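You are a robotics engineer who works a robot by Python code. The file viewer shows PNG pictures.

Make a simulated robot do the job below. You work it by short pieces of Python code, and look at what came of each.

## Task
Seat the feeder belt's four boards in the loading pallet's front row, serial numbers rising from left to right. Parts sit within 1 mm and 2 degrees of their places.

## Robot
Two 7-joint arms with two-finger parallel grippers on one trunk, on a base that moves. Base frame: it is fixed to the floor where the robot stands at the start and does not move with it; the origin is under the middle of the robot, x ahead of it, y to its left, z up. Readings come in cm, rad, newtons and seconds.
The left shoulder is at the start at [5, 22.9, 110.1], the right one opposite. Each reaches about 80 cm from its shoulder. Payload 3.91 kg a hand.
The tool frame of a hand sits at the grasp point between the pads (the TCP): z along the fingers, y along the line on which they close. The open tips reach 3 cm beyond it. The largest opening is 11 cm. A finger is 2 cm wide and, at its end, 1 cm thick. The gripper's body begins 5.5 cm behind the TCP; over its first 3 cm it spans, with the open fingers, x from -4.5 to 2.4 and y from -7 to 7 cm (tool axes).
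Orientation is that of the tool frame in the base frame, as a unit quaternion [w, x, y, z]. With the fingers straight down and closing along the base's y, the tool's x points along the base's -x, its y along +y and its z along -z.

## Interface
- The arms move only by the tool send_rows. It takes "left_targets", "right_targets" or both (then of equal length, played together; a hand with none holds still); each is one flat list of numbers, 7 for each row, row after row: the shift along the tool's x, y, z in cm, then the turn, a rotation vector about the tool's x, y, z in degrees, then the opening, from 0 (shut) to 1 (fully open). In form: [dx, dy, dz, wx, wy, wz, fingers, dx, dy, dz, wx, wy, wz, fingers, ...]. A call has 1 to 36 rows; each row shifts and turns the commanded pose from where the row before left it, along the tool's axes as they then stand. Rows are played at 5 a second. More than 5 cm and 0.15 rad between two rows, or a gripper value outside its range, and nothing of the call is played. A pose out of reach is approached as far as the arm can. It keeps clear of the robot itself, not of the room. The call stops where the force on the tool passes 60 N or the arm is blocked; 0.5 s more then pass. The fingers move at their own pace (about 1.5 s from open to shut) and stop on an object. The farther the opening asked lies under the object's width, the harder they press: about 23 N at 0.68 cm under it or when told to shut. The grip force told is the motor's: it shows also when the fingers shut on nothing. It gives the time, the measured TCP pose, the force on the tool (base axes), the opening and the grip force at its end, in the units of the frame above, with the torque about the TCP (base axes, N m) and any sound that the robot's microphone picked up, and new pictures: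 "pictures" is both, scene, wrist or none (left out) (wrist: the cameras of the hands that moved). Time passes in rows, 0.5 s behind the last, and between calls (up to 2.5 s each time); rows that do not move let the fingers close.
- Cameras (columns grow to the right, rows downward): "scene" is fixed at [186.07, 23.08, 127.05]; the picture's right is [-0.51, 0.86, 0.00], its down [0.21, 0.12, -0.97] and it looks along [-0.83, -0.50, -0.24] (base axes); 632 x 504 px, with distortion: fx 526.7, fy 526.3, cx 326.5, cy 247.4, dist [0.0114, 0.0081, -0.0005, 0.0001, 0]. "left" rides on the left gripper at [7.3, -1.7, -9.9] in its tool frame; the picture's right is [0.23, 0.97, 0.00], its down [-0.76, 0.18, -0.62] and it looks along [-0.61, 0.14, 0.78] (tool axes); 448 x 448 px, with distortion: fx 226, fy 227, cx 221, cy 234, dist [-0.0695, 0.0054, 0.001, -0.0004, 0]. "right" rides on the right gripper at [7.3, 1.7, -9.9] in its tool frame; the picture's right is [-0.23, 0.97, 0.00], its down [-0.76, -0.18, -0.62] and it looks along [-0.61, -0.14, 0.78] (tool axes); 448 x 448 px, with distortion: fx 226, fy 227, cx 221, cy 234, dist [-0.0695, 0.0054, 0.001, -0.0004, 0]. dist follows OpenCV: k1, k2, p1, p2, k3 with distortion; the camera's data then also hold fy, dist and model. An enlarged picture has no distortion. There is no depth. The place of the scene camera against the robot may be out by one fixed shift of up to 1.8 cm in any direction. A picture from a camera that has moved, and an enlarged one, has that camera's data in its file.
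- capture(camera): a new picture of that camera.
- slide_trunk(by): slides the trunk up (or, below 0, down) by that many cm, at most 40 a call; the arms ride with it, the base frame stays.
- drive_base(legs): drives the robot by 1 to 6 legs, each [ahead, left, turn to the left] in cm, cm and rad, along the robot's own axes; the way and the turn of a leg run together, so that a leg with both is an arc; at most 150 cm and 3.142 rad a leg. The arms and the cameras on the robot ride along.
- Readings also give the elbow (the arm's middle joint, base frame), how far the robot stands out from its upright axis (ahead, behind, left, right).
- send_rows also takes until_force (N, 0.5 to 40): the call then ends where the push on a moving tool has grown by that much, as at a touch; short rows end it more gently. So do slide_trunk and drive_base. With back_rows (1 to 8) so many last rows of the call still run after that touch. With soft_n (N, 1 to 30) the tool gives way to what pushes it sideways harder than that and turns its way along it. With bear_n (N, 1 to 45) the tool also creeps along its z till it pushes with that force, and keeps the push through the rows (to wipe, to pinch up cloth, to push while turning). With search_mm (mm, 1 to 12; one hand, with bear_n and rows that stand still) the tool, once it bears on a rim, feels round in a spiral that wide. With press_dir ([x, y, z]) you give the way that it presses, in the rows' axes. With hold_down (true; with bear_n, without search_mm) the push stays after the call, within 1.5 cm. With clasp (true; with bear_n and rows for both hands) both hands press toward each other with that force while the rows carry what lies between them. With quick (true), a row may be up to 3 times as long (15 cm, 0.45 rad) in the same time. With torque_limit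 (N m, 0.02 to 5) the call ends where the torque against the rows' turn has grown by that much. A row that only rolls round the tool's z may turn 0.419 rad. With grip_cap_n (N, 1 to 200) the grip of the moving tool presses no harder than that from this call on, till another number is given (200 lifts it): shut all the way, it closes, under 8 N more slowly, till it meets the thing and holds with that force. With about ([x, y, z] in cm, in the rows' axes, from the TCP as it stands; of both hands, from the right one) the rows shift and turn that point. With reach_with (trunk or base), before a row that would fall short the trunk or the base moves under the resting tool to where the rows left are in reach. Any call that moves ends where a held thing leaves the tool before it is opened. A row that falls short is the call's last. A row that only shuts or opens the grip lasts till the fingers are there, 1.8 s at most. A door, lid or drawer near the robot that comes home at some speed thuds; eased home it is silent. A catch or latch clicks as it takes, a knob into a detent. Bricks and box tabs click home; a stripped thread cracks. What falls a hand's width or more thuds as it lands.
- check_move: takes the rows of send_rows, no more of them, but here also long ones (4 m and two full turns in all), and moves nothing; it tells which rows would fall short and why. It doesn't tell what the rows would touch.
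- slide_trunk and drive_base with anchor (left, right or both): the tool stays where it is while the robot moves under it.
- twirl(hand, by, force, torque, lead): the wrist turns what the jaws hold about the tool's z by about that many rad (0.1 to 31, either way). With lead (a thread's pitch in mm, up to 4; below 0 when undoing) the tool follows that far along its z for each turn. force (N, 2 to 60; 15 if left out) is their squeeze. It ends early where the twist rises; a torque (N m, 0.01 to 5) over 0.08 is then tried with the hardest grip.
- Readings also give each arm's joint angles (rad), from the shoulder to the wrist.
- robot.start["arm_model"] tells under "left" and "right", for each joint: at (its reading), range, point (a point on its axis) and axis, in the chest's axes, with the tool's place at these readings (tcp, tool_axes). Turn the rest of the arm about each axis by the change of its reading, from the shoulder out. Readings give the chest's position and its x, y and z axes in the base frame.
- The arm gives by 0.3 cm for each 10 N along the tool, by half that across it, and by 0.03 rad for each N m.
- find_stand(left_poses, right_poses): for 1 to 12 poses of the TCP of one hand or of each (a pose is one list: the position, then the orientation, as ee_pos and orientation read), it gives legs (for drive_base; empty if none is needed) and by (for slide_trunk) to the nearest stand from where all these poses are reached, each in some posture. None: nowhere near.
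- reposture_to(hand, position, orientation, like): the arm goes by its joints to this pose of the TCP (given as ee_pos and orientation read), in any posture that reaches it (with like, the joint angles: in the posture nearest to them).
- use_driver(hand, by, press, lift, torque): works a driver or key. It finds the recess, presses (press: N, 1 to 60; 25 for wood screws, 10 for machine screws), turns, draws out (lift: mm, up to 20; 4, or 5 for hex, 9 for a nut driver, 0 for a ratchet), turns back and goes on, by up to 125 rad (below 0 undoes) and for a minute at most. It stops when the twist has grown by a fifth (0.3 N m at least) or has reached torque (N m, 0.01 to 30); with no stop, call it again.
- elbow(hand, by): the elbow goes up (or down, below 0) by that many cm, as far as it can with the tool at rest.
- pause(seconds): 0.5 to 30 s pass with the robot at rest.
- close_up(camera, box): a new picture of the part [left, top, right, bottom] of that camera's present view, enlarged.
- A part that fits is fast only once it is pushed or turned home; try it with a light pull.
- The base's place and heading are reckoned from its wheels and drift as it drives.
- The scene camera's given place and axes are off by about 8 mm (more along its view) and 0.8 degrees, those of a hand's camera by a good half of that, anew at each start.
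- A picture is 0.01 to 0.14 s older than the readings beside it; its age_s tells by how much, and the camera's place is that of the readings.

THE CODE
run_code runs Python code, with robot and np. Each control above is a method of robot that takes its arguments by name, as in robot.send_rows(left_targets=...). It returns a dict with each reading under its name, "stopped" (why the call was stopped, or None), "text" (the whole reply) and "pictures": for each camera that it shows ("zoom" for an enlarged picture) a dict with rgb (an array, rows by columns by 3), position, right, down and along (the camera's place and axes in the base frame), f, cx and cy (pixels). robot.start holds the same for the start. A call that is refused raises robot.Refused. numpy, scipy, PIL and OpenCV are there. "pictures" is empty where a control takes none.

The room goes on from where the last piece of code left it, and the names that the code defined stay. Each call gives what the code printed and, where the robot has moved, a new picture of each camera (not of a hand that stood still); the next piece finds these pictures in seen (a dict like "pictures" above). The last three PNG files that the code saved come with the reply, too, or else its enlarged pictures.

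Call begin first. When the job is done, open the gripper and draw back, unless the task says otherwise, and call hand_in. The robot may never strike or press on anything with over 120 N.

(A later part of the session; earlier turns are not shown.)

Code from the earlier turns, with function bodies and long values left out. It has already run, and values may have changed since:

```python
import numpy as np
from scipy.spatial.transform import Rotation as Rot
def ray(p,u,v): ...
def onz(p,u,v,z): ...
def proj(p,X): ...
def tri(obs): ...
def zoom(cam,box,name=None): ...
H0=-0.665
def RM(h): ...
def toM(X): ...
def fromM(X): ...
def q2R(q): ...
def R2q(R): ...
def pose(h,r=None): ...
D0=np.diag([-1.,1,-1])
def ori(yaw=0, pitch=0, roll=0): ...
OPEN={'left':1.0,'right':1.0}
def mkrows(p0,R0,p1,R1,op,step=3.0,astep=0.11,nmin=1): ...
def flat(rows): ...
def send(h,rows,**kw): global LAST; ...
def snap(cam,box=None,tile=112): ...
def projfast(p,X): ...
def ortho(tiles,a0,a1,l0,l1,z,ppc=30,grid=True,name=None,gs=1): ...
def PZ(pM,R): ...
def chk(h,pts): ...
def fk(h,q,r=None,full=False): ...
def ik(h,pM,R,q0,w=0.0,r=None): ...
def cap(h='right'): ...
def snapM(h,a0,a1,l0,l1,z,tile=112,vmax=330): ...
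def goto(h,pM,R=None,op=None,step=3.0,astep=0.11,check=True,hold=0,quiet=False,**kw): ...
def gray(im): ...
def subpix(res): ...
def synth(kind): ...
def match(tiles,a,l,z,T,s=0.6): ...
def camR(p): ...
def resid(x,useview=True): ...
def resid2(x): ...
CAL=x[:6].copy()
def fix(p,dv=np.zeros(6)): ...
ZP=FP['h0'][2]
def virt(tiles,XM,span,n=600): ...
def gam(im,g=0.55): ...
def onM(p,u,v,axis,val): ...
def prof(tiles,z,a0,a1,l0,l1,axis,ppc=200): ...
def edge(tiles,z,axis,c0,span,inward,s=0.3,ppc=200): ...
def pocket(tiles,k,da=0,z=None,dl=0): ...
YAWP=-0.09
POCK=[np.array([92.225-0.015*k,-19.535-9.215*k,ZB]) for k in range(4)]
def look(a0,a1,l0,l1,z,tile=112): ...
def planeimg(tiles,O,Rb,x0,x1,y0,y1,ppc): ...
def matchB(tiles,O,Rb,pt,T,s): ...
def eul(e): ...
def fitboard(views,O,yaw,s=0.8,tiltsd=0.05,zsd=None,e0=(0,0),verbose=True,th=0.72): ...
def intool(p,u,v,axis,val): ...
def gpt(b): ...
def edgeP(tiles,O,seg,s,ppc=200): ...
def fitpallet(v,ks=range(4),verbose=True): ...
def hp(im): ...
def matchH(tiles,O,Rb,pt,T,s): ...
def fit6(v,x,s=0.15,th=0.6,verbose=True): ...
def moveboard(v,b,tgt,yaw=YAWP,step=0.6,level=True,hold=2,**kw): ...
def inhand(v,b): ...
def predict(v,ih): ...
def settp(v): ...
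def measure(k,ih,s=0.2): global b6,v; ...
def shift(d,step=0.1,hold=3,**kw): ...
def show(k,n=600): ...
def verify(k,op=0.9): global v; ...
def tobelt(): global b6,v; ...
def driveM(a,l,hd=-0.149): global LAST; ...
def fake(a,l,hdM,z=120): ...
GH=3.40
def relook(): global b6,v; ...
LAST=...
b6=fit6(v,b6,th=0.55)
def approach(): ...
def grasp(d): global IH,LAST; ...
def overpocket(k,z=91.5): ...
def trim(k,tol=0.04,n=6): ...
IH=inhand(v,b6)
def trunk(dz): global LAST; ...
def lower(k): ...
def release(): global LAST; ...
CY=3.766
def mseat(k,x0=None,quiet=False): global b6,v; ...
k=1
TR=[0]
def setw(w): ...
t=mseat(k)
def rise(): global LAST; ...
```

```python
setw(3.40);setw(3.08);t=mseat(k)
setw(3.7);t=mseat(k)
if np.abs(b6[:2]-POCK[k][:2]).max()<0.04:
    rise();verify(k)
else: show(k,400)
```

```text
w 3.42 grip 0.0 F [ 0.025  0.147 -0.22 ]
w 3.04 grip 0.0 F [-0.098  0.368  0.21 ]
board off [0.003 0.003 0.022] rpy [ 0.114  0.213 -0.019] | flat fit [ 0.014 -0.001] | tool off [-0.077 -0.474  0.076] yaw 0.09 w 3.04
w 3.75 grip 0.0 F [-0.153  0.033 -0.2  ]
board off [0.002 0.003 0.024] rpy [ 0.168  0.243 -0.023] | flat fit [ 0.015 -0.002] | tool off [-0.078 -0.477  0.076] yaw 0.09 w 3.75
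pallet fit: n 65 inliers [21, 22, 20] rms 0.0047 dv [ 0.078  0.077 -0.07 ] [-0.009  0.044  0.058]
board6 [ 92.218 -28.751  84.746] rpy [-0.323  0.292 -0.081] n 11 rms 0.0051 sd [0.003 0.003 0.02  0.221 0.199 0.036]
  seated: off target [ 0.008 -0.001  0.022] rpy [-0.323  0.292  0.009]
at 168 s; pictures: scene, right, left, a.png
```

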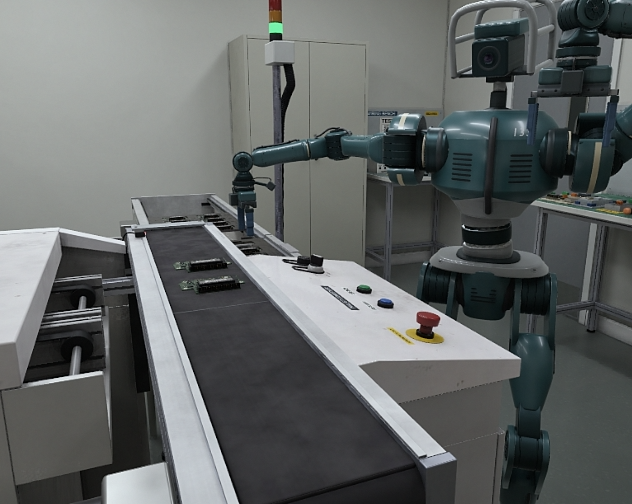

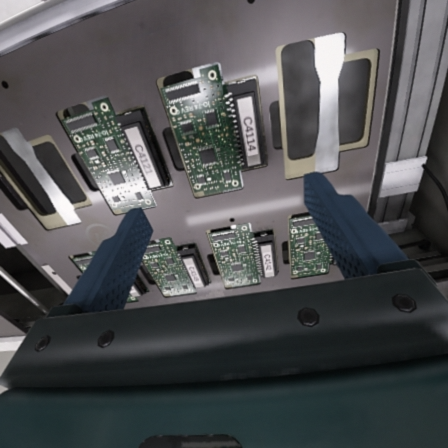

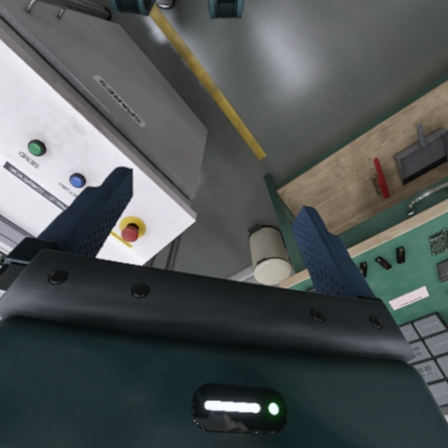

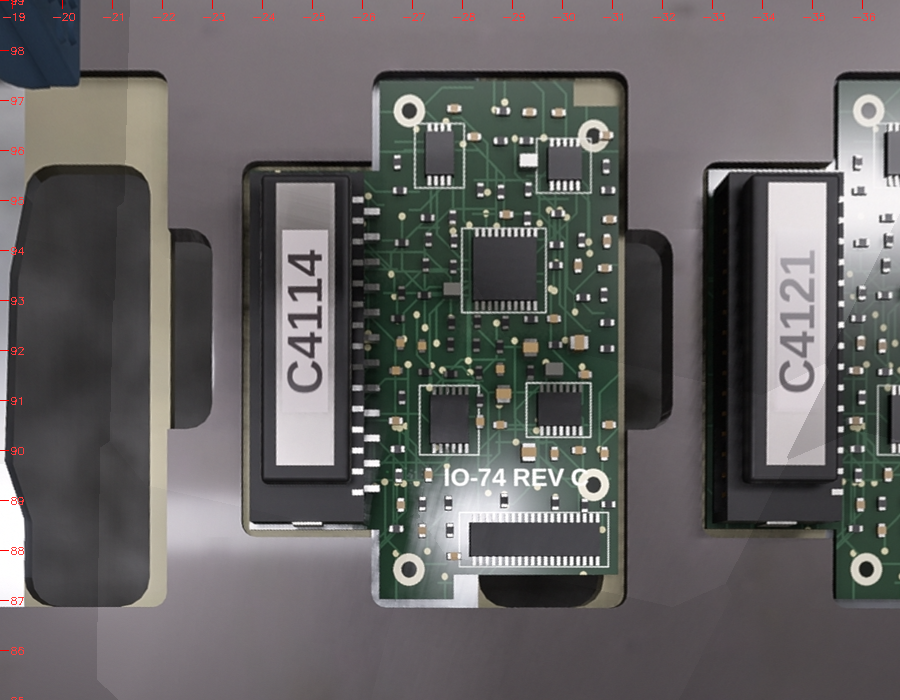

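```python
assert goto('right',[96,-10,112],ori(),op=0.36)
assert goto('right',[108,12,113],ori())
driveM(41.8,42,hd=H0+np.radians(48))
if not LAST['stopped']:
    goto('right',[112.5,33.8,112],ori(),hold=3)
    v=settp(look(110,126,28,41,100.7))
    _=ortho(v['ft'],106,128,23,43,100.7,35,name='a.png')
    b6=fitboard([v],np.array([117.3,32.4,100.75]),-1,s=1.2)
```

```text
right at [ 95.849  -9.894 111.96 ] err [-0.151  0.106 -0.04 ] ang [-0.325  0.112 -0.073] F [-0.072  0.579  0.   ] w 3.95 elb [ 67.828 -19.438 125.3  ]
right at [108.201  12.017 112.79 ] err [ 0.201  0.017 -0.21 ] ang [ 0.108 -0.037  0.398] F [-0.275  0.674 -1.   ] w 3.95 elb [ 87.935  -6.657 119.84 ]
None robot [41.233 42.27   0.   ] 0.155 tcp [107.157  31.417 112.77 ] w 3.95
right at [112.545  33.799 112.24 ] err [ 0.045 -0.001  0.24 ] ang [ 0.146  0.071 -0.073] F [0.366 0.668 0.   ] w 3.95 elb [ 89.561  18.496 118.87 ]
board [117.128  31.983 100.747] rpy [-0.008  0.003  1.294] m [0.91, 0.91, 0.83, 0.87] rms 0.003
at 175 s; pictures: scene, right, left, a.png
```

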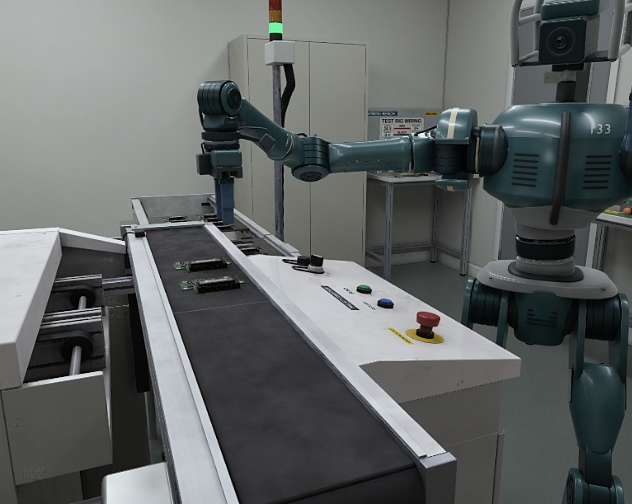

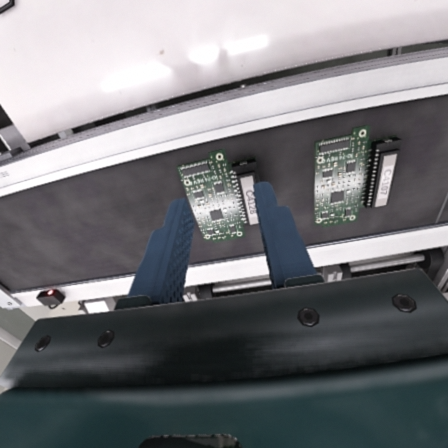

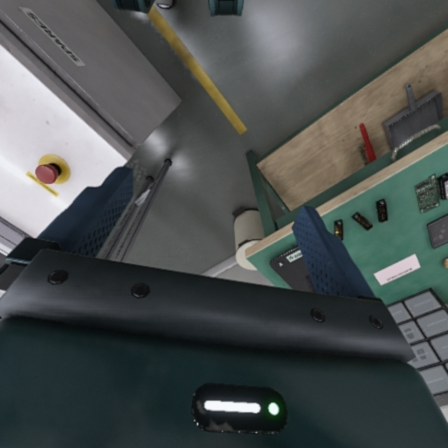

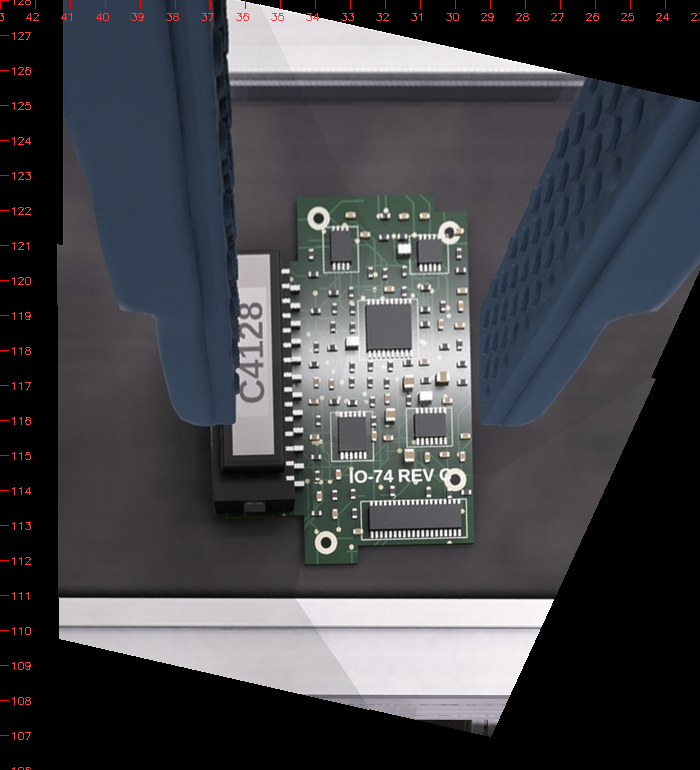

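```python
GB=np.array([-0.1,3.78,0])
g=gpt(b6);chk('right',[([g[0],g[1],107.5],ori(b6[5])),([g[0],g[1],104],ori(b6[5])),([g[0],g[1],111],ori(b6[5]))])
d=approach()
```

```text
3 every row is in reach
right at [117.152  35.671 107.58 ] err [ 0.21  -0.089 -0.12 ] ang [-0.109  0.036 -0.134] F [ 0.404 -0.191  0.4  ] w 3.38 elb [ 91.224  23.116 117.91 ]
board6 [117.131  31.888 100.903] rpy [-0.402  0.276  1.246] n 9 rms 0.0064 sd [0.006 0.006 0.019 0.292 0.182 0.055]
  to go [-0.204 -0.113 -3.293] tool rpy [-0.201 -0.057  1.36 ] board rpy [-0.402  0.276  1.246]
F [ 0.389  0.216 -0.39 ] w 3.38 tcp [116.889  35.731 105.5  ]
board6 [117.092  31.813 100.805] rpy [-0.143  0.208  1.188] n 8 rms 0.0059 sd [0.008 0.007 0.018 0.259 0.161 0.056]
  to go [ 0.088 -0.014 -1.155] tool rpy [-0.113 -0.163  1.281] board rpy [-0.143  0.208  1.188]
at 178 s; pictures: scene, right, a.png
```

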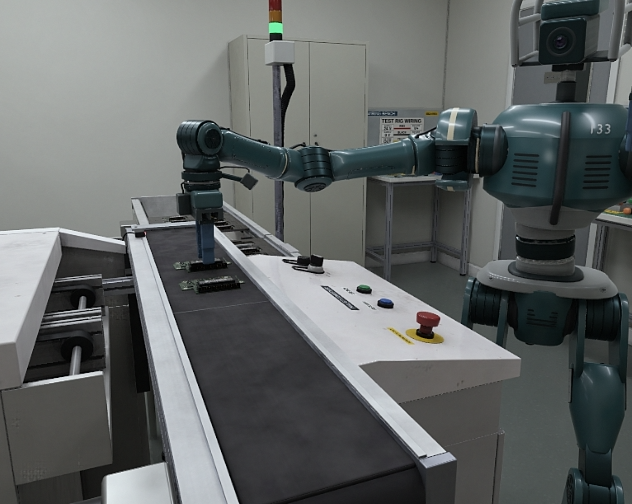

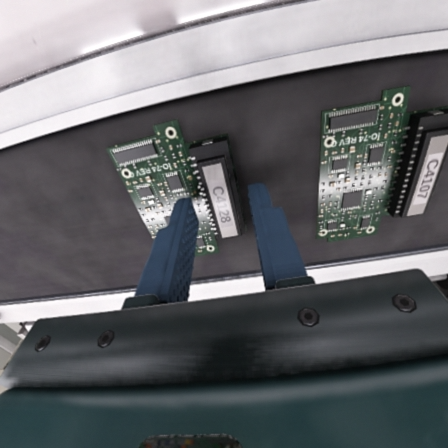

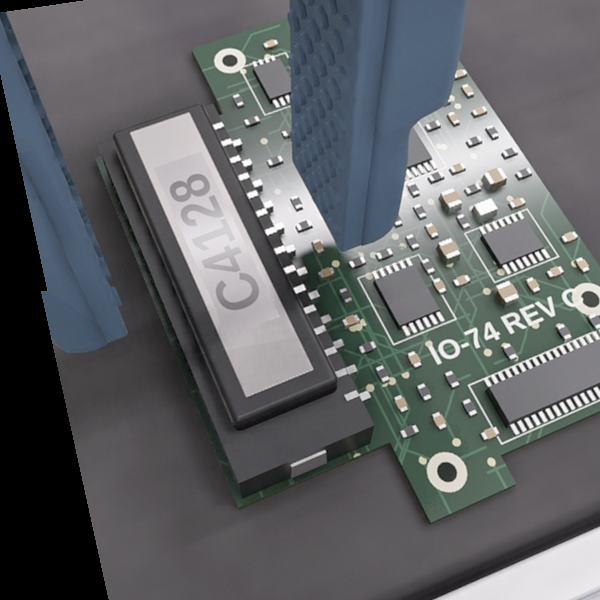

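```python
grasp(d)
assert goto('right',[103,24,113],ori(),step=2)
driveM(42,8,hd=H0+np.radians(35))
print(toM(LAST['right_elbow']))
chk('right',[([92,-43.4,100],ori()),([92,-43.4,88],ori())])
```

```text
None [-0.181 -0.904 -0.7  ]
board6 [117.147  31.886 100.848] rpy [-0.284 -0.014  1.324] n 7 rms 0.0044 sd [0.008 0.007 0.015 0.228 0.156 0.06 ]
  to go [ 0.083 -0.04  -0.048] tool rpy [-0.199 -0.122  1.334] board rpy [-0.284 -0.014  1.324]
grip 2.04 13.1 [ 0.07  -0.187  0.04 ]
board6 [117.144  31.934 100.862] rpy [-0.337  0.032  1.254] n 8 rms 0.0052 sd [0.008 0.007 0.015 0.154 0.126 0.053]
  to go [ 0.087  0.007 -0.026] tool rpy [-0.198 -0.111  1.338] board rpy [-0.337  0.032  1.254]
inhand [-0.175 -3.763  3.418]
2.04 [116.944  35.596 111.68 ]
right at [102.866  24.087 112.96 ] err [-0.134  0.087 -0.04 ] ang [-0.183 -0.179  0.435] F [0.455 0.23  0.1  ] w 2.04 elb [ 79.902   5.775 124.78 ]
None robot [41.149  7.728  0.   ] -0.056 tcp [ 97.991 -23.273 112.95 ] w 2.04
[ 71.689 -36.209 125.09 ]
6 every row is in reach
at 189 s; pictures: scene, right, left, a.png
```

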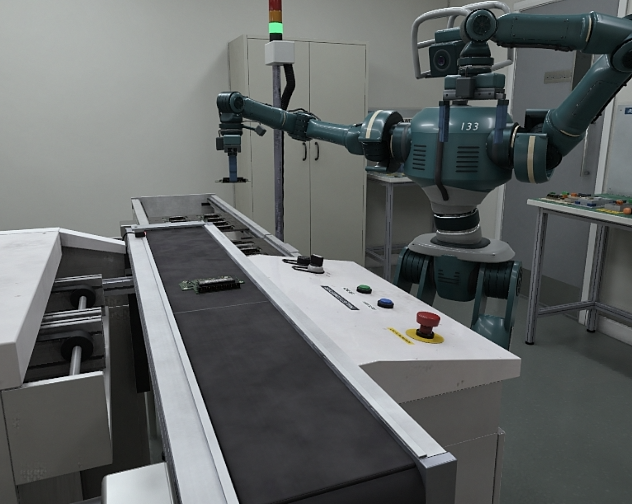

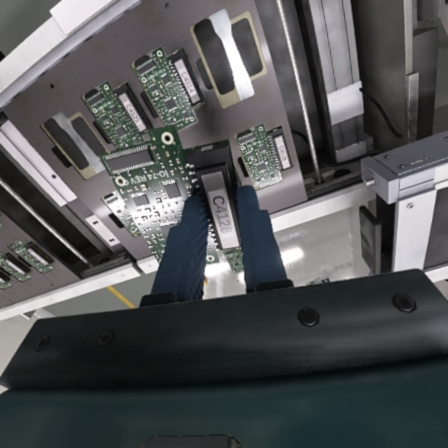

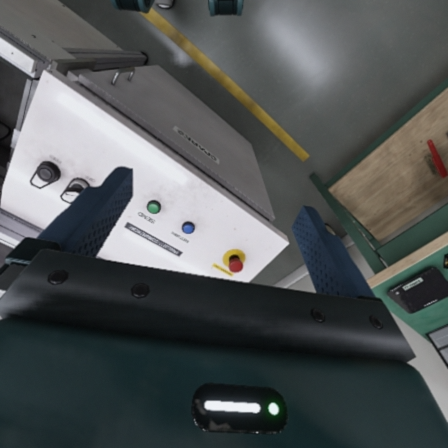

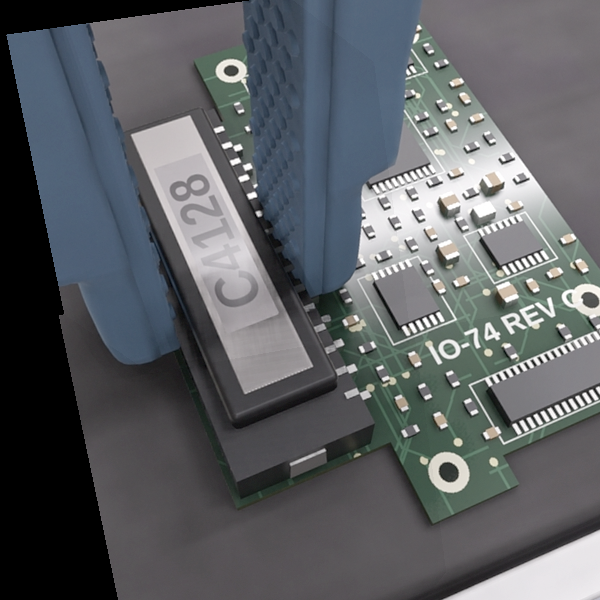

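```python
def region(k):
    l=POCK[k][1]
    if k==3: return (85,99,-51,-25),[1,2,3]
    if k==0: return (85,99,-41,-13.5),[0,1,2]
    return (85,99,max(-51,l-12),min(-13.5,l+15)),[k-1,k,k+1]
def measure(k,ih,s=0.2):
    global v,b6
    rg_,ks=region(k)
    v=look(*rg_,ZP);fitpallet(v,ks=ks);settp(v)
    b6=fit6(v,predict(v,ih),s=s,th=0.55);print('  off target',b6[:3]-POCK[k],'yaw',round(b6[5]-YAWP,2),' inhand',inhand(v,b6)[0])
def mseat(k):
    global v,b6
    rg_,ks=region(k)
    v=look(*rg_,ZP);fitpallet(v,ks=ks,verbose=False);settp(v)
    b=fitboard([v],POCK[k],YAWP,s=0.3,zsd=0.01,verbose=False,th=0.7)
    b6=fit6(v,b,s=0.12,th=0.55,verbose=False)
    t=toM(v['tp'][0])-(POCK[k]+[-0.1,CY,GH])
    print('board off',b6[:3]-POCK[k],'rpy',b6[3:]-[0,0,YAWP],'| flat fit',(b[:2]-POCK[k][:2]),'| tool off',t,'yaw',round(Rot.from_matrix(RM(H0).T@v['tp'][1]@D0).as_euler('xyz',degrees=True)[2]-YAWP,2),'w',LAST['right_width'])
    return t
k=3
assert goto('right',[93,-41,101],ori(),step=2)
assert overpocket(3,92)
measure(3,IH)
_=ortho(v['ft'],84,100,-54,-24,ZP,30,name='a.png')
```

```text
right at [ 93.135 -40.983 101.1  ] err [0.135 0.017 0.1  ] ang [ 0.041  0.471 -0.073] F [-0.219 -0.045 -0.4  ] w 2.04 elb [ 63.983 -38.083 126.94 ]
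right at [ 91.956 -43.305  92.11 ] err [-0.055  0.112  0.11 ] ang [-0.037 -0.108  0.017] F [ 0.085  0.702 -0.2  ] w 2.04 elb [ 65.35 -38.27 124.74]
pallet fit: n 13 inliers [1, 2, 5] rms 0.0052 dv [-0.002 -0.573  0.205] [-1.242  0.74   0.005]
board6 [ 92.172 -46.911  88.341] rpy [ 0.454 -1.33   0.188] n 5 rms 0.0051 sd [0.017 0.016 0.04  0.566 0.214 0.072]
  off target [-0.008  0.269  3.617] yaw 0.28  inhand [-0.166 -3.754  3.382]
at 194 s; pictures: scene, right, a.png
```

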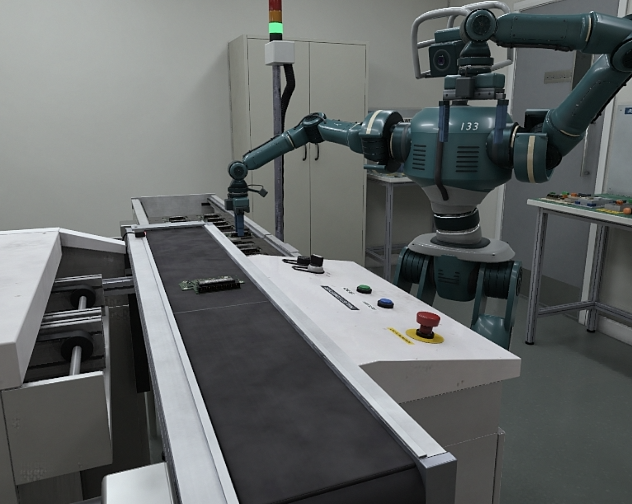

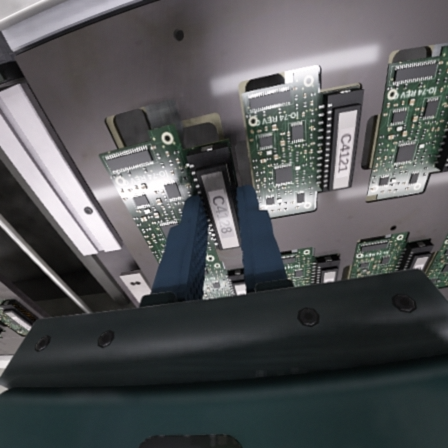

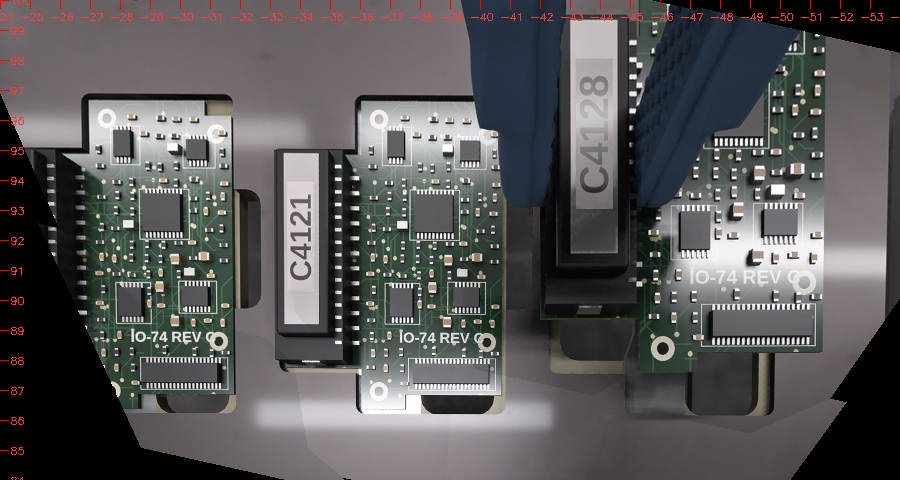

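```python
WC=[np.eye(3),np.zeros(3)]
def pose(h,r=None):
    r=r or LAST
    return WC[0]@np.array(r[h+'_ee_pos'],float)+WC[1],WC[0]@q2R(r[h+'_orientation'])
def fix(p,dv=np.zeros(6)):
    R=WC[0]@camR(p);q=dict(p);q['position']=WC[0]@np.array(p['position'])+WC[1]+R@(CAL[:3]+dv[:3])
    Rn=R@Rot.from_rotvec(CAL[3:]).as_matrix()@Rot.from_rotvec(dv[3:]).as_matrix()
    q['right'],q['down'],q['along']=Rn.T;return q
SEATED={1:np.array([92.218,-28.751,-0.08]),2:np.array([92.217,-37.985,-0.33])}
def anchor(v,k):
    v['ft']=[fix(p) for p in v['tiles']]
    b=fitboard([v],POCK[k],0,s=1.5,zsd=0.1);b=fitboard([v],b[:3],b[5],s=0.3,zsd=0.1)
    dR=RM(np.radians(SEATED[k][2]-b[5]));dt=fromM([*SEATED[k][:2],0])-dR@fromM([*b[:2],0])
    WC[1]=dR@WC[1]+dt;WC[0]=dR@WC[0]
anchor(v,2)
measure(3,IH)
_=ortho(v['ft'],84,100,-54,-24,ZP,30,name='a.png')
```

```text
board [ 91.601 -38.503  84.721] rpy [-0.     0.    -0.871] m [0.75, 0.61, 0.74, 0.43] rms 0.0
board [ 91.601 -38.503  84.721] rpy [-0.     0.    -0.871] m [0.75, 0.61, 0.74, 0.43] rms 0.0
pallet fit: n 45 inliers [13, 16, 9] rms 0.0054 dv [-0.039 -0.008  0.053] [0.023 0.19  0.063]
board6 [ 92.871 -46.576  88.651] rpy [ 0.394 -0.026  0.332] n 5 rms 0.0052 sd [0.016 0.016 0.041 0.563 0.21  0.072]
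  off target [0.691 0.604 3.927] yaw 0.42  inhand [-0.166 -3.753  3.381]
at 194 s; pictures: a.png
```

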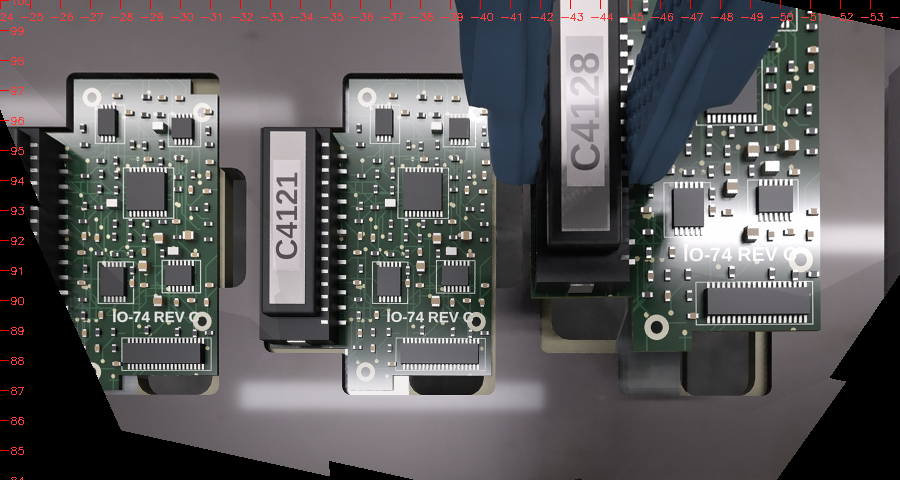

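```python
moveboard(v,b6,POCK[3]+[0,0,2.5],level=False,step=0.5)
measure(3,IH)
e=b6[:3]-POCK[3]
shift([-e[0],-e[1],0.9-e[2]],step=0.5,until_force=4);measure(3,IH)
print(trim(3));show(3,500)
```

```text
F [-0.108 -0.186 -0.64 ] w 2.04 tcp [ 91.24  -43.867  90.53 ]
pallet fit: n 43 inliers [12, 16, 4] rms 0.0049 dv [-0.096  0.095 -0.009] [0.048 0.055 0.061]
board6 [ 92.118 -47.157  87.131] rpy [0.017 0.134 0.371] n 6 rms 0.0048 sd [0.011 0.01  0.025 0.16  0.198 0.068]
  off target [-0.062  0.023  2.407] yaw 0.46  inhand [-0.166 -3.753  3.39 ]
F [ 0.239 -0.029 -0.36 ] w 2.04 tcp [ 91.477 -44.088  88.98 ]
pallet fit: n 40 inliers [8, 15, 11] rms 0.0061 dv [-0.021  0.013  0.161] [-0.019  0.025 -0.053]
board6 [ 92.362 -47.258  85.509] rpy [0.099 0.153 0.353] n 6 rms 0.0056 sd [0.011 0.01  0.024 0.159 0.193 0.067]
  off target [ 0.182 -0.078  0.785] yaw 0.44  inhand [-0.165 -3.753  3.387]
F [-0.294 -0.078  0.   ] w 2.04 tcp [ 91.123 -43.895  88.89 ]
pallet fit: n 38 inliers [9, 16, 8] rms 0.0057 dv [ 0.033 -0.003  0.261] [0.068 0.003 0.06 ]
board6 [ 92.064 -47.159  85.491] rpy [0.06  0.185 0.321] n 6 rms 0.0048 sd [0.011 0.01  0.024 0.161 0.193 0.067]
  off target [-0.116  0.021  0.767] yaw 0.41  inhand [-0.164 -3.752  3.386]
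F [-0.065 -0.063 -0.46 ] w 2.04 tcp [ 91.234 -43.973  89.11 ]
pallet fit: n 37 inliers [8, 16, 6] rms 0.0046 dv [ 0.012 -0.012  0.002] [-0.012  0.063 -0.085]
board6 [ 92.17  -47.19   85.474] rpy [0.052 0.173 0.334] n 6 rms 0.0061 sd [0.011 0.01  0.025 0.161 0.197 0.067]
  off target [-0.01 -0.01  0.75] yaw 0.42  inhand [-0.166 -3.752  3.389]
True
at 199 s; pictures: scene, right, a.png
```

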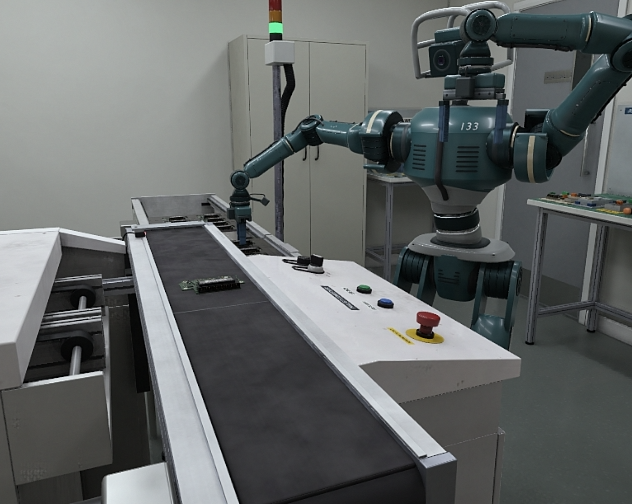

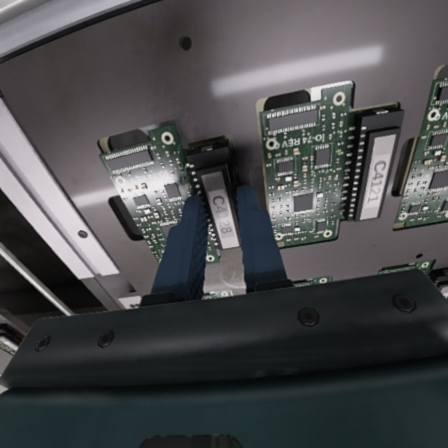

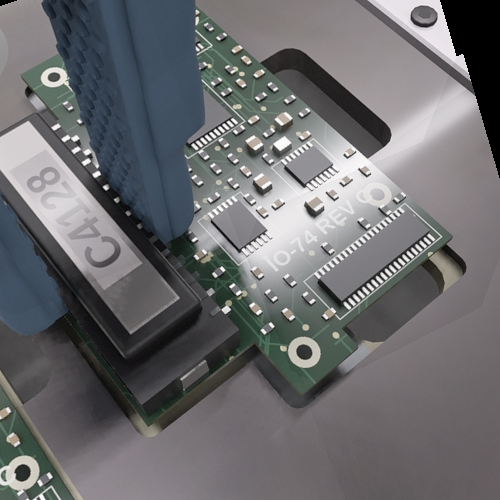

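```python
moveboard(v,b6,POCK[3]+[0,0,0.78],yaw=b6[5]-0.25,level=False,step=0.5,hold=3);measure(3,IH)
assert trim(3)
TR=[0];lower(3)
```

```text
F [ 0.231  0.435 -0.22 ] w 2.04 tcp [ 91.233 -43.987  89.1  ]
pallet fit: n 38 inliers [8, 16, 7] rms 0.0044 dv [-0.135  0.003  0.072] [-0.027  0.066  0.047]
board6 [ 92.131 -47.196  85.471] rpy [ 0.036  0.177 -0.174] n 6 rms 0.0057 sd [0.011 0.01  0.025 0.16  0.198 0.068]
  off target [-0.049 -0.016  0.747] yaw -0.08  inhand [-0.166 -3.752  3.388]
F [ 0.107 -0.12  -0.58 ] w 2.04 tcp [ 91.422 -43.953  88.97 ]
pallet fit: n 39 inliers [8, 16, 8] rms 0.0057 dv [-0.068  0.02   0.057] [0.049 0.182 0.028]
board6 [ 92.242 -47.216  85.523] rpy [ 0.088  0.134 -0.143] n 6 rms 0.0051 sd [0.011 0.01  0.025 0.161 0.2   0.068]
  off target [ 0.062 -0.036  0.799] yaw -0.05  inhand [-0.165 -3.752  3.387]
F [-0.212  0.011 -0.55 ] w 2.04 tcp [ 91.32  -43.969  88.94 ]
pallet fit: n 38 inliers [9, 16, 7] rms 0.0042 dv [-0.058  0.057 -0.021] [0.011 0.001 0.026]
board6 [ 92.131 -47.194  85.53 ] rpy [ 0.02   0.188 -0.181] n 6 rms 0.0054 sd [0.011 0.01  0.025 0.161 0.201 0.069]
  off target [-0.049 -0.014  0.806] yaw -0.09  inhand [-0.165 -3.752  3.386]
F [-0.145  0.331 -0.36 ] w 2.04 tcp [ 91.259 -43.89   88.93 ]
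pallet fit: n 38 inliers [8, 16, 7] rms 0.0045 dv [-0.108  0.059  0.084] [0.106 0.014 0.001]
board6 [ 92.142 -47.195  85.424] rpy [-0.008  0.164 -0.177] n 6 rms 0.0055 sd [0.011 0.01  0.025 0.16  0.197 0.067]
  off target [-0.038 -0.015  0.7  ] yaw -0.09  inhand [-0.167 -3.754  3.391]
trunk -0.28 None F [-0.003  0.328 -0.21 ]
pallet fit: n 40 inliers [8, 16, 13] rms 0.0050 dv [-0.061  0.02   0.034] [-0.114  0.117 -0.032]
board6 [ 92.149 -47.149  85.163] rpy [ 0.06   0.145 -0.154] n 6 rms 0.0053 sd [0.011 0.01  0.025 0.16  0.197 0.067]
  off target [-0.031  0.031  0.439] yaw -0.06  inhand [-0.166 -3.754  3.391]
trunk -0.409 None F [-0.03  -0.011 -0.09 ]
pallet fit: n 41 inliers [8, 16, 11] rms 0.0049 dv [-0.025 -0.133  0.05 ] [0.007 0.003 0.027]
board6 [ 92.147 -47.152  84.761] rpy [-0.03   0.185 -0.169] n 6 rms 0.0051 sd [0.011 0.01  0.025 0.161 0.201 0.068]
  off target [-0.033  0.028  0.037] yaw -0.08  inhand [-0.165 -3.754  3.389]
at 206 s; pictures: scene, right, left, a.png
```

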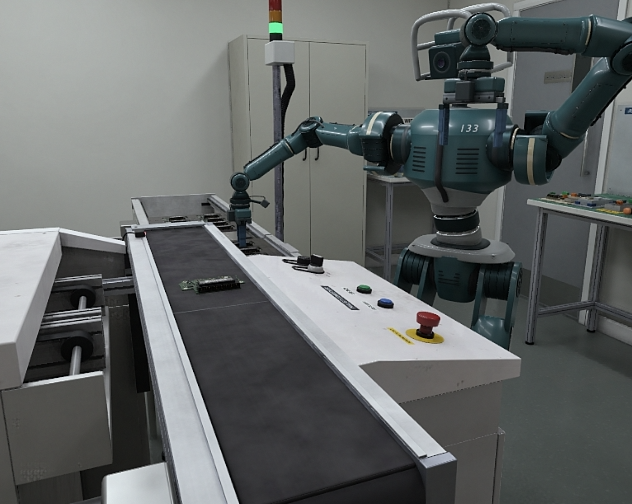

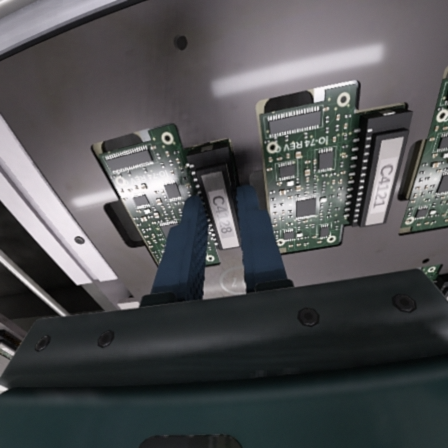

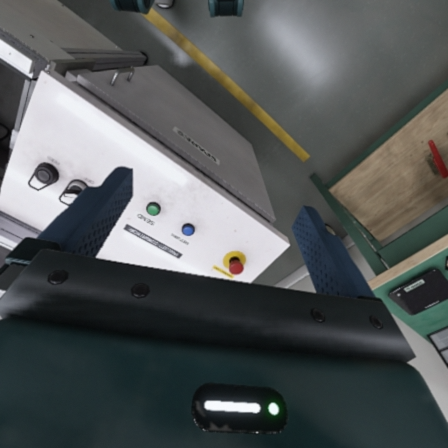

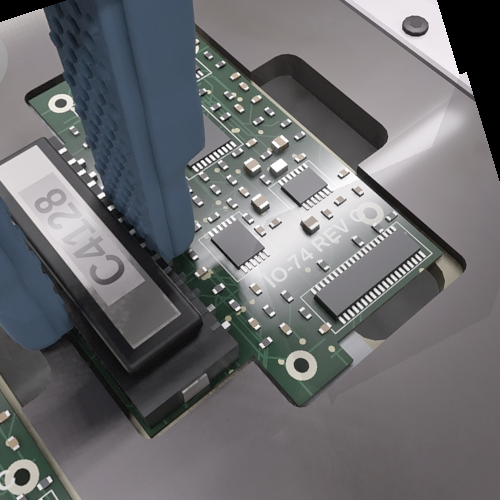

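```python
def letgo(k):
    F=trunk(-0.06)
    for c in (6,2):
        r=send('right',[[0,0,0,0,0,0,0.0]]*3,grip_cap_n=c);print(c,r['right_width'],r['right_gripper_force'],toM(r['right_mean force']))
    OPEN['right']=0.29
    r=send('right',[[0,0,0,0,0,0,0.29]]*6);print(r['right_width'],toM(r['right_mean force']))
    r=send('right',[[0,0,0,0,0,0,0.29]]*2,grip_cap_n=15)
    t=mseat(k);show(k,500);return t
t=letgo(3)
```

```text
trunk -0.06 None F [0.061 0.213 1.94 ]
6 2.06 7.8 [-0.273 -0.252  1.06 ]
2 2.06 3.2 [0.038 0.081 1.25 ]
3.15 [-0.049 -0.229  0.23 ]
board off [-0.052  0.045  0.044] rpy [ 0.41   0.465 -0.058] | flat fit [-0.028  0.031] | tool off [-0.116  0.009 -0.   ] yaw 0.1 w 3.15
at 211 s; pictures: scene, right, a.png
```

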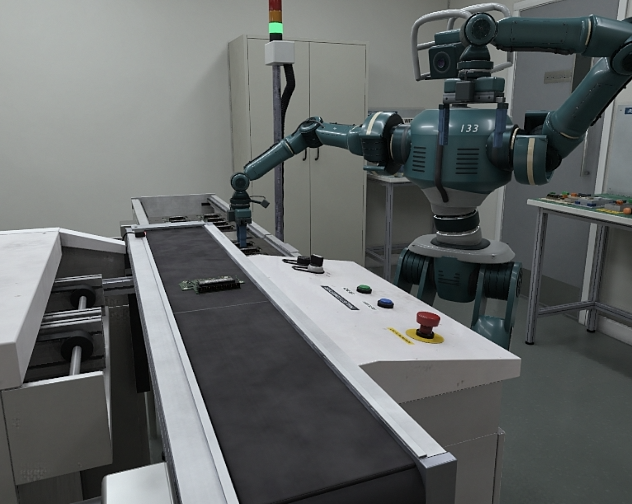

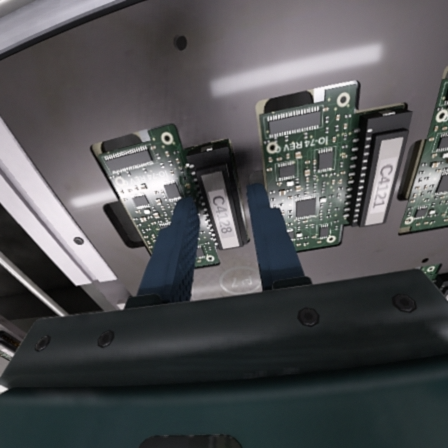

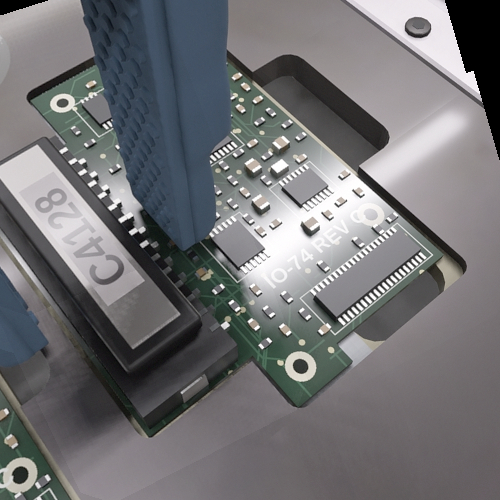

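```python
def verify(k,op=0.9):
    global v
    goto('right',[94,POCK[k][1]+(2 if k else 0),96],ori(),op=op,hold=3,quiet=True)
    l=POCK[k][1];rg_,ks=region(k)
    v=look(*rg_,ZP);fitpallet(v,ks=ks);settp(v)
    b=fit6(v,np.r_[POCK[k],0,0,YAWP],s=0.25,th=0.55);print('  seated: off target',b[:3]-POCK[k],'rpy',b[3:]-[0,0,YAWP])
    _=ortho(v['ft'],85,99,l-8,l+10,ZP,50,name='a.png');return b
rise();b=verify(3);SEATED[3]=b[[0,1,5]]
```

```text
pallet fit: n 59 inliers [15, 14, 23] rms 0.0051 dv [-0.091 -0.026 -0.021] [ 0.017  0.102 -0.039]
board6 [ 92.151 -47.153  84.739] rpy [-0.377  0.235 -0.027] n 10 rms 0.0041 sd [0.003 0.004 0.02  0.241 0.193 0.041]
  seated: off target [-0.029  0.027  0.015] rpy [-0.377  0.235  0.063]
at 214 s; pictures: scene, right, left, a.png
```

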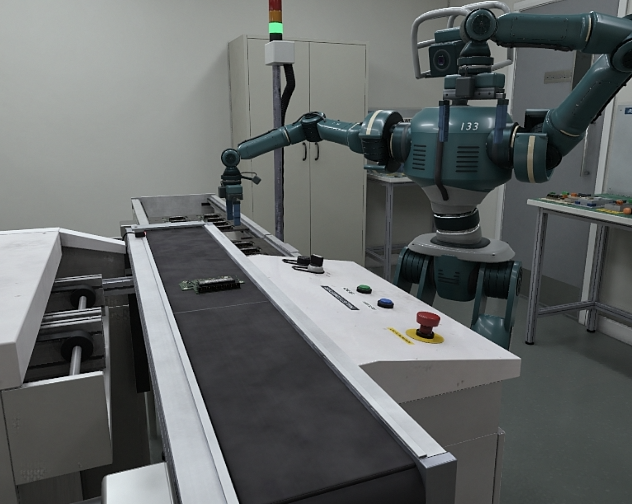

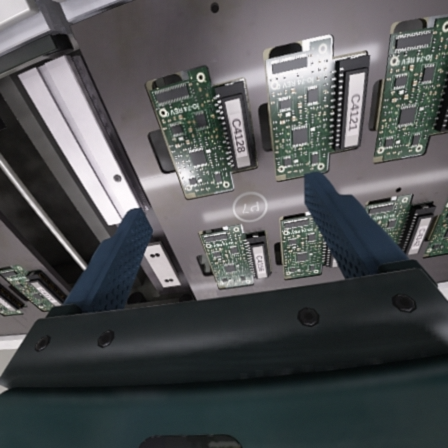

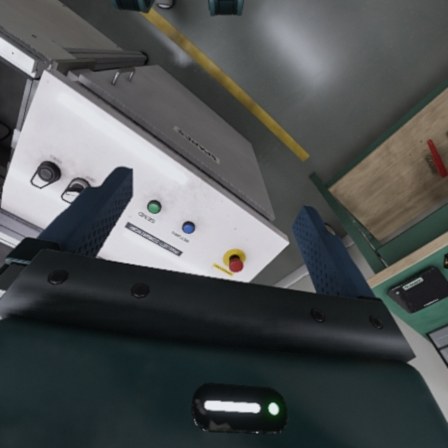

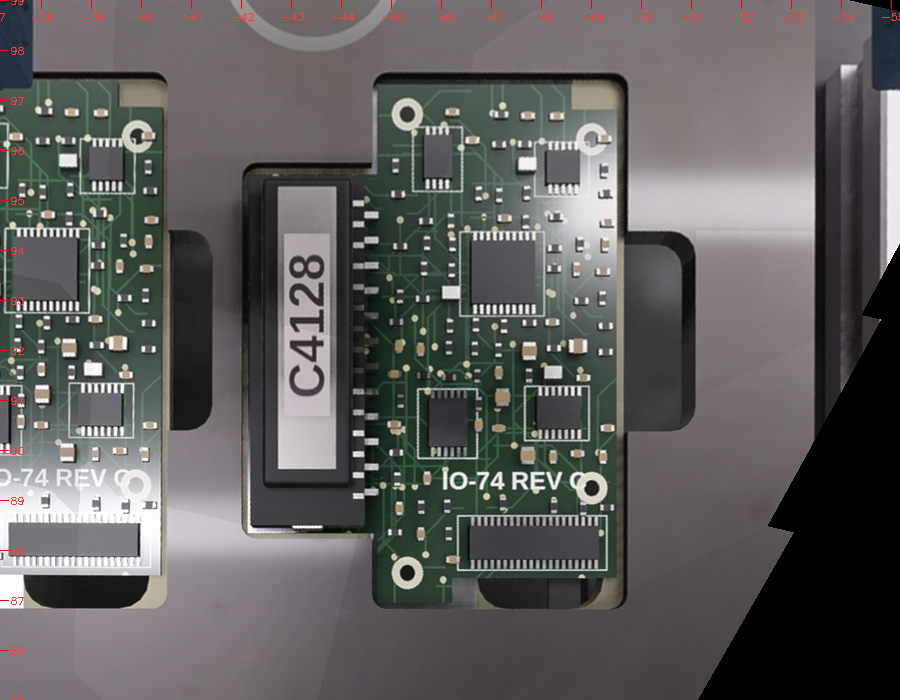

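```python
assert goto('right',[95,-30,108],ori(),op=0.36)
assert goto('right',[100,-10,113],ori())
driveM(41.5,52,hd=H0+np.radians(48))
if not LAST['stopped']:
    goto('right',[112.5,48.5,112],ori(),hold=3)
    v=settp(look(110,126,42,56,100.7))
    _=ortho(v['ft'],106,128,38,58,100.7,35,name='a.png')
```

```text
right at [ 94.685 -29.724 107.89 ] err [-0.315  0.276 -0.11 ] ang [-0.328 -0.252 -0.364] F [-0.287 -0.606  0.4  ] w 5.11 elb [ 64.946 -37.837 127.35 ]
right at [ 99.875 -10.146 112.97 ] err [-0.125 -0.146 -0.03 ] ang [0.291 0.143 0.214] F [ 0.185 -0.236  0.3  ] w 3.99 elb [ 80.312 -30.579 120.47 ]
None robot [42.799 51.682  0.   ] 0.164 tcp [103.439  46.838 113.12 ] w 3.99
right at [112.31   48.717 111.85 ] err [-0.19   0.217 -0.15 ] ang [-0.217  0.074  0.214] F [ 0.247 -0.315 -0.1  ] w 3.99 elb [ 92.011  29.681 119.02 ]
at 224 s; pictures: scene, right, left, a.png
```

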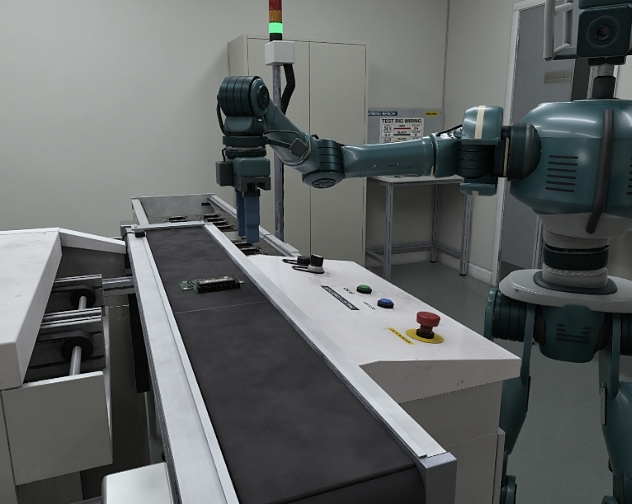

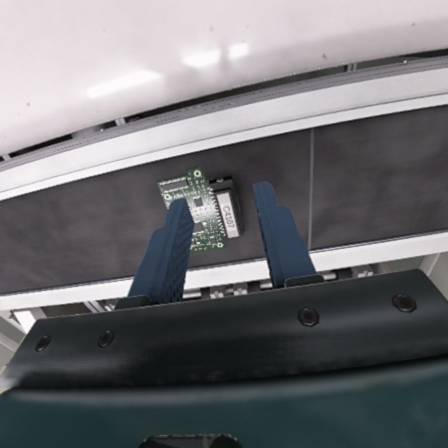

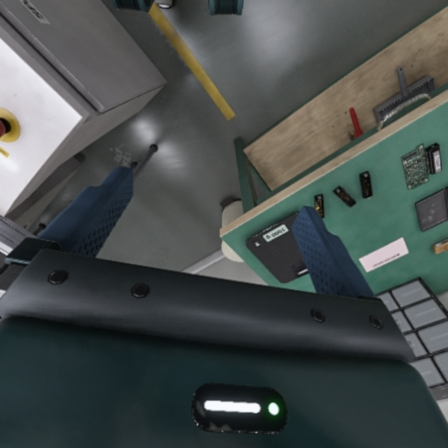

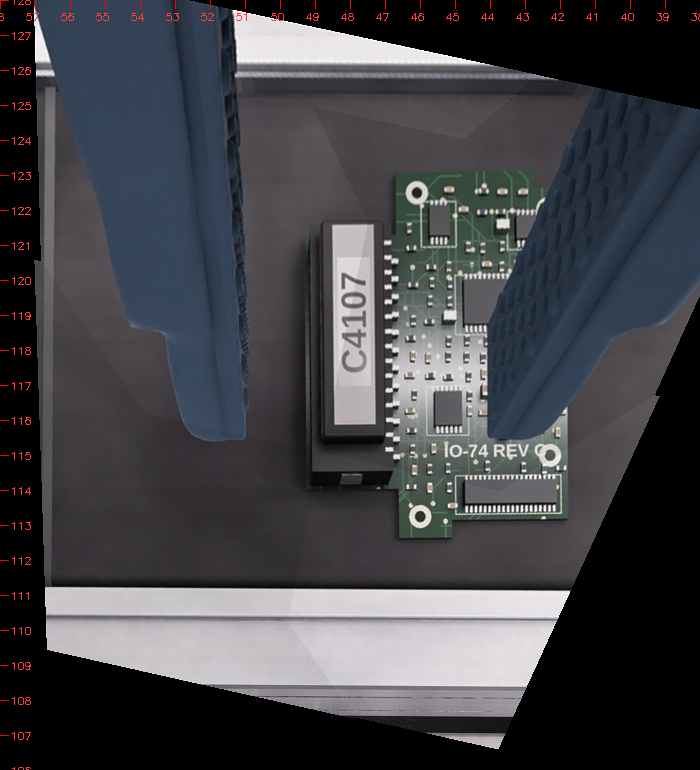

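```python
b6=fitboard([v],np.array([117.9,44.25,100.75]),0.5,s=0.6)
g=gpt(b6);chk('right',[([g[0],g[1],107.5],ori(b6[5])),([g[0],g[1],104],ori(b6[5])),([g[0],g[1],111],ori(b6[5]))])
d=approach()
```

```text
board [117.865  44.232 100.706] rpy [-0.004  0.006  0.596] m [0.92, 0.91, 0.82, 0.25] rms 0.0026
3 every row is in reach
right at [117.489  47.813 107.85 ] err [-0.237 -0.198  0.15 ] ang [-0.181  0.181  0.126] F [-0.185  0.236 -1.2  ] w 3.39 elb [ 92.836  32.729 118.4  ]
board6 [117.769  44.233 100.89 ] rpy [-0.403  0.279  0.459] n 9 rms 0.0064 sd [0.007 0.006 0.021 0.298 0.187 0.055]
  to go [ 0.163  0.252 -3.616] tool rpy [-0.207  0.179  0.672] board rpy [-0.403  0.279  0.459]
F [-0.147  0.139  0.16 ] w 3.39 tcp [118.091  47.26  105.5  ]
board6 [117.887  44.205 100.788] rpy [-0.279  0.108  0.544] n 8 rms 0.0068 sd [0.007 0.007 0.017 0.262 0.178 0.062]
  to go [-0.224  0.011 -1.274] tool rpy [-0.197  0.227  0.654] board rpy [-0.279  0.108  0.544]
at 227 s; pictures: scene, right, a.png
```

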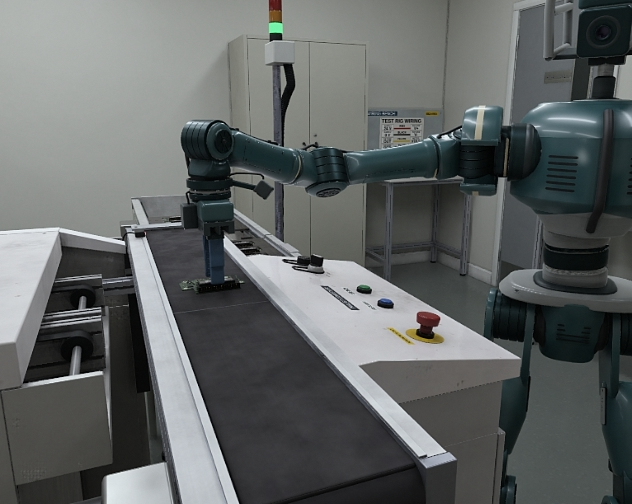

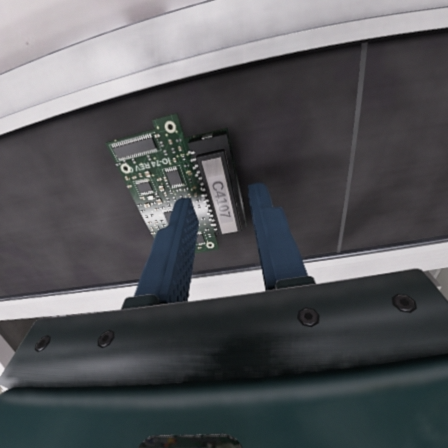

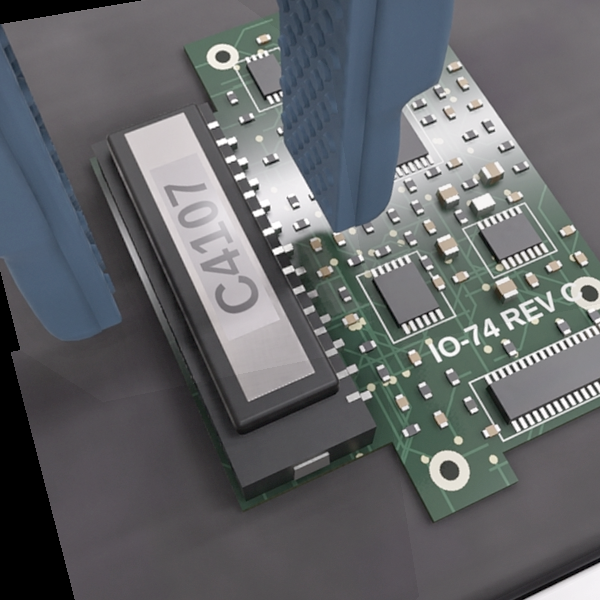

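```python
grasp(d)
assert goto('right',[104,34,113],ori(),step=2)
driveM(40.8,12,hd=H0+np.radians(35))
print(toM(LAST['right_elbow']))
chk('right',[([92,-16,100],ori()),([92,-15.7,88],ori())])
```

```text
None [-0.764  0.164 -0.1  ]
board6 [117.864  44.21  100.895] rpy [-0.114 -0.001  0.545] n 7 rms 0.0052 sd [0.007 0.007 0.015 0.239 0.164 0.06 ]
  to go [-0.193  0.016  0.008] tool rpy [-0.112  0.158  0.644] board rpy [-0.114 -0.001  0.545]
grip 2.05 13.8 [0.27 0.11 0.02]
board6 [117.96   44.283 100.82 ] rpy [-0.259  0.136  0.619] n 8 rms 0.0057 sd [0.007 0.007 0.016 0.167 0.132 0.058]
  to go [-0.192  0.027  0.004] tool rpy [0.178 0.015 0.725] board rpy [-0.259  0.136  0.619]
inhand [ 0.098 -3.761  3.367]
2.05 [118.178  47.213 111.63 ]
right at [104.255  33.763 112.92 ] err [ 0.255 -0.237 -0.08 ] ang [ 0.217 -0.074 -0.002] F [-0.028  0.359 -0.8  ] w 2.05 elb [ 81.078  15.312 125.92 ]
None robot [40.89  11.884  0.   ] -0.039 tcp [ 97.369 -19.173 112.94 ] w 2.05
[ 70.656 -31.504 125.5  ]
4 every row is in reach
at 240 s; pictures: scene, right, left, a.png
```

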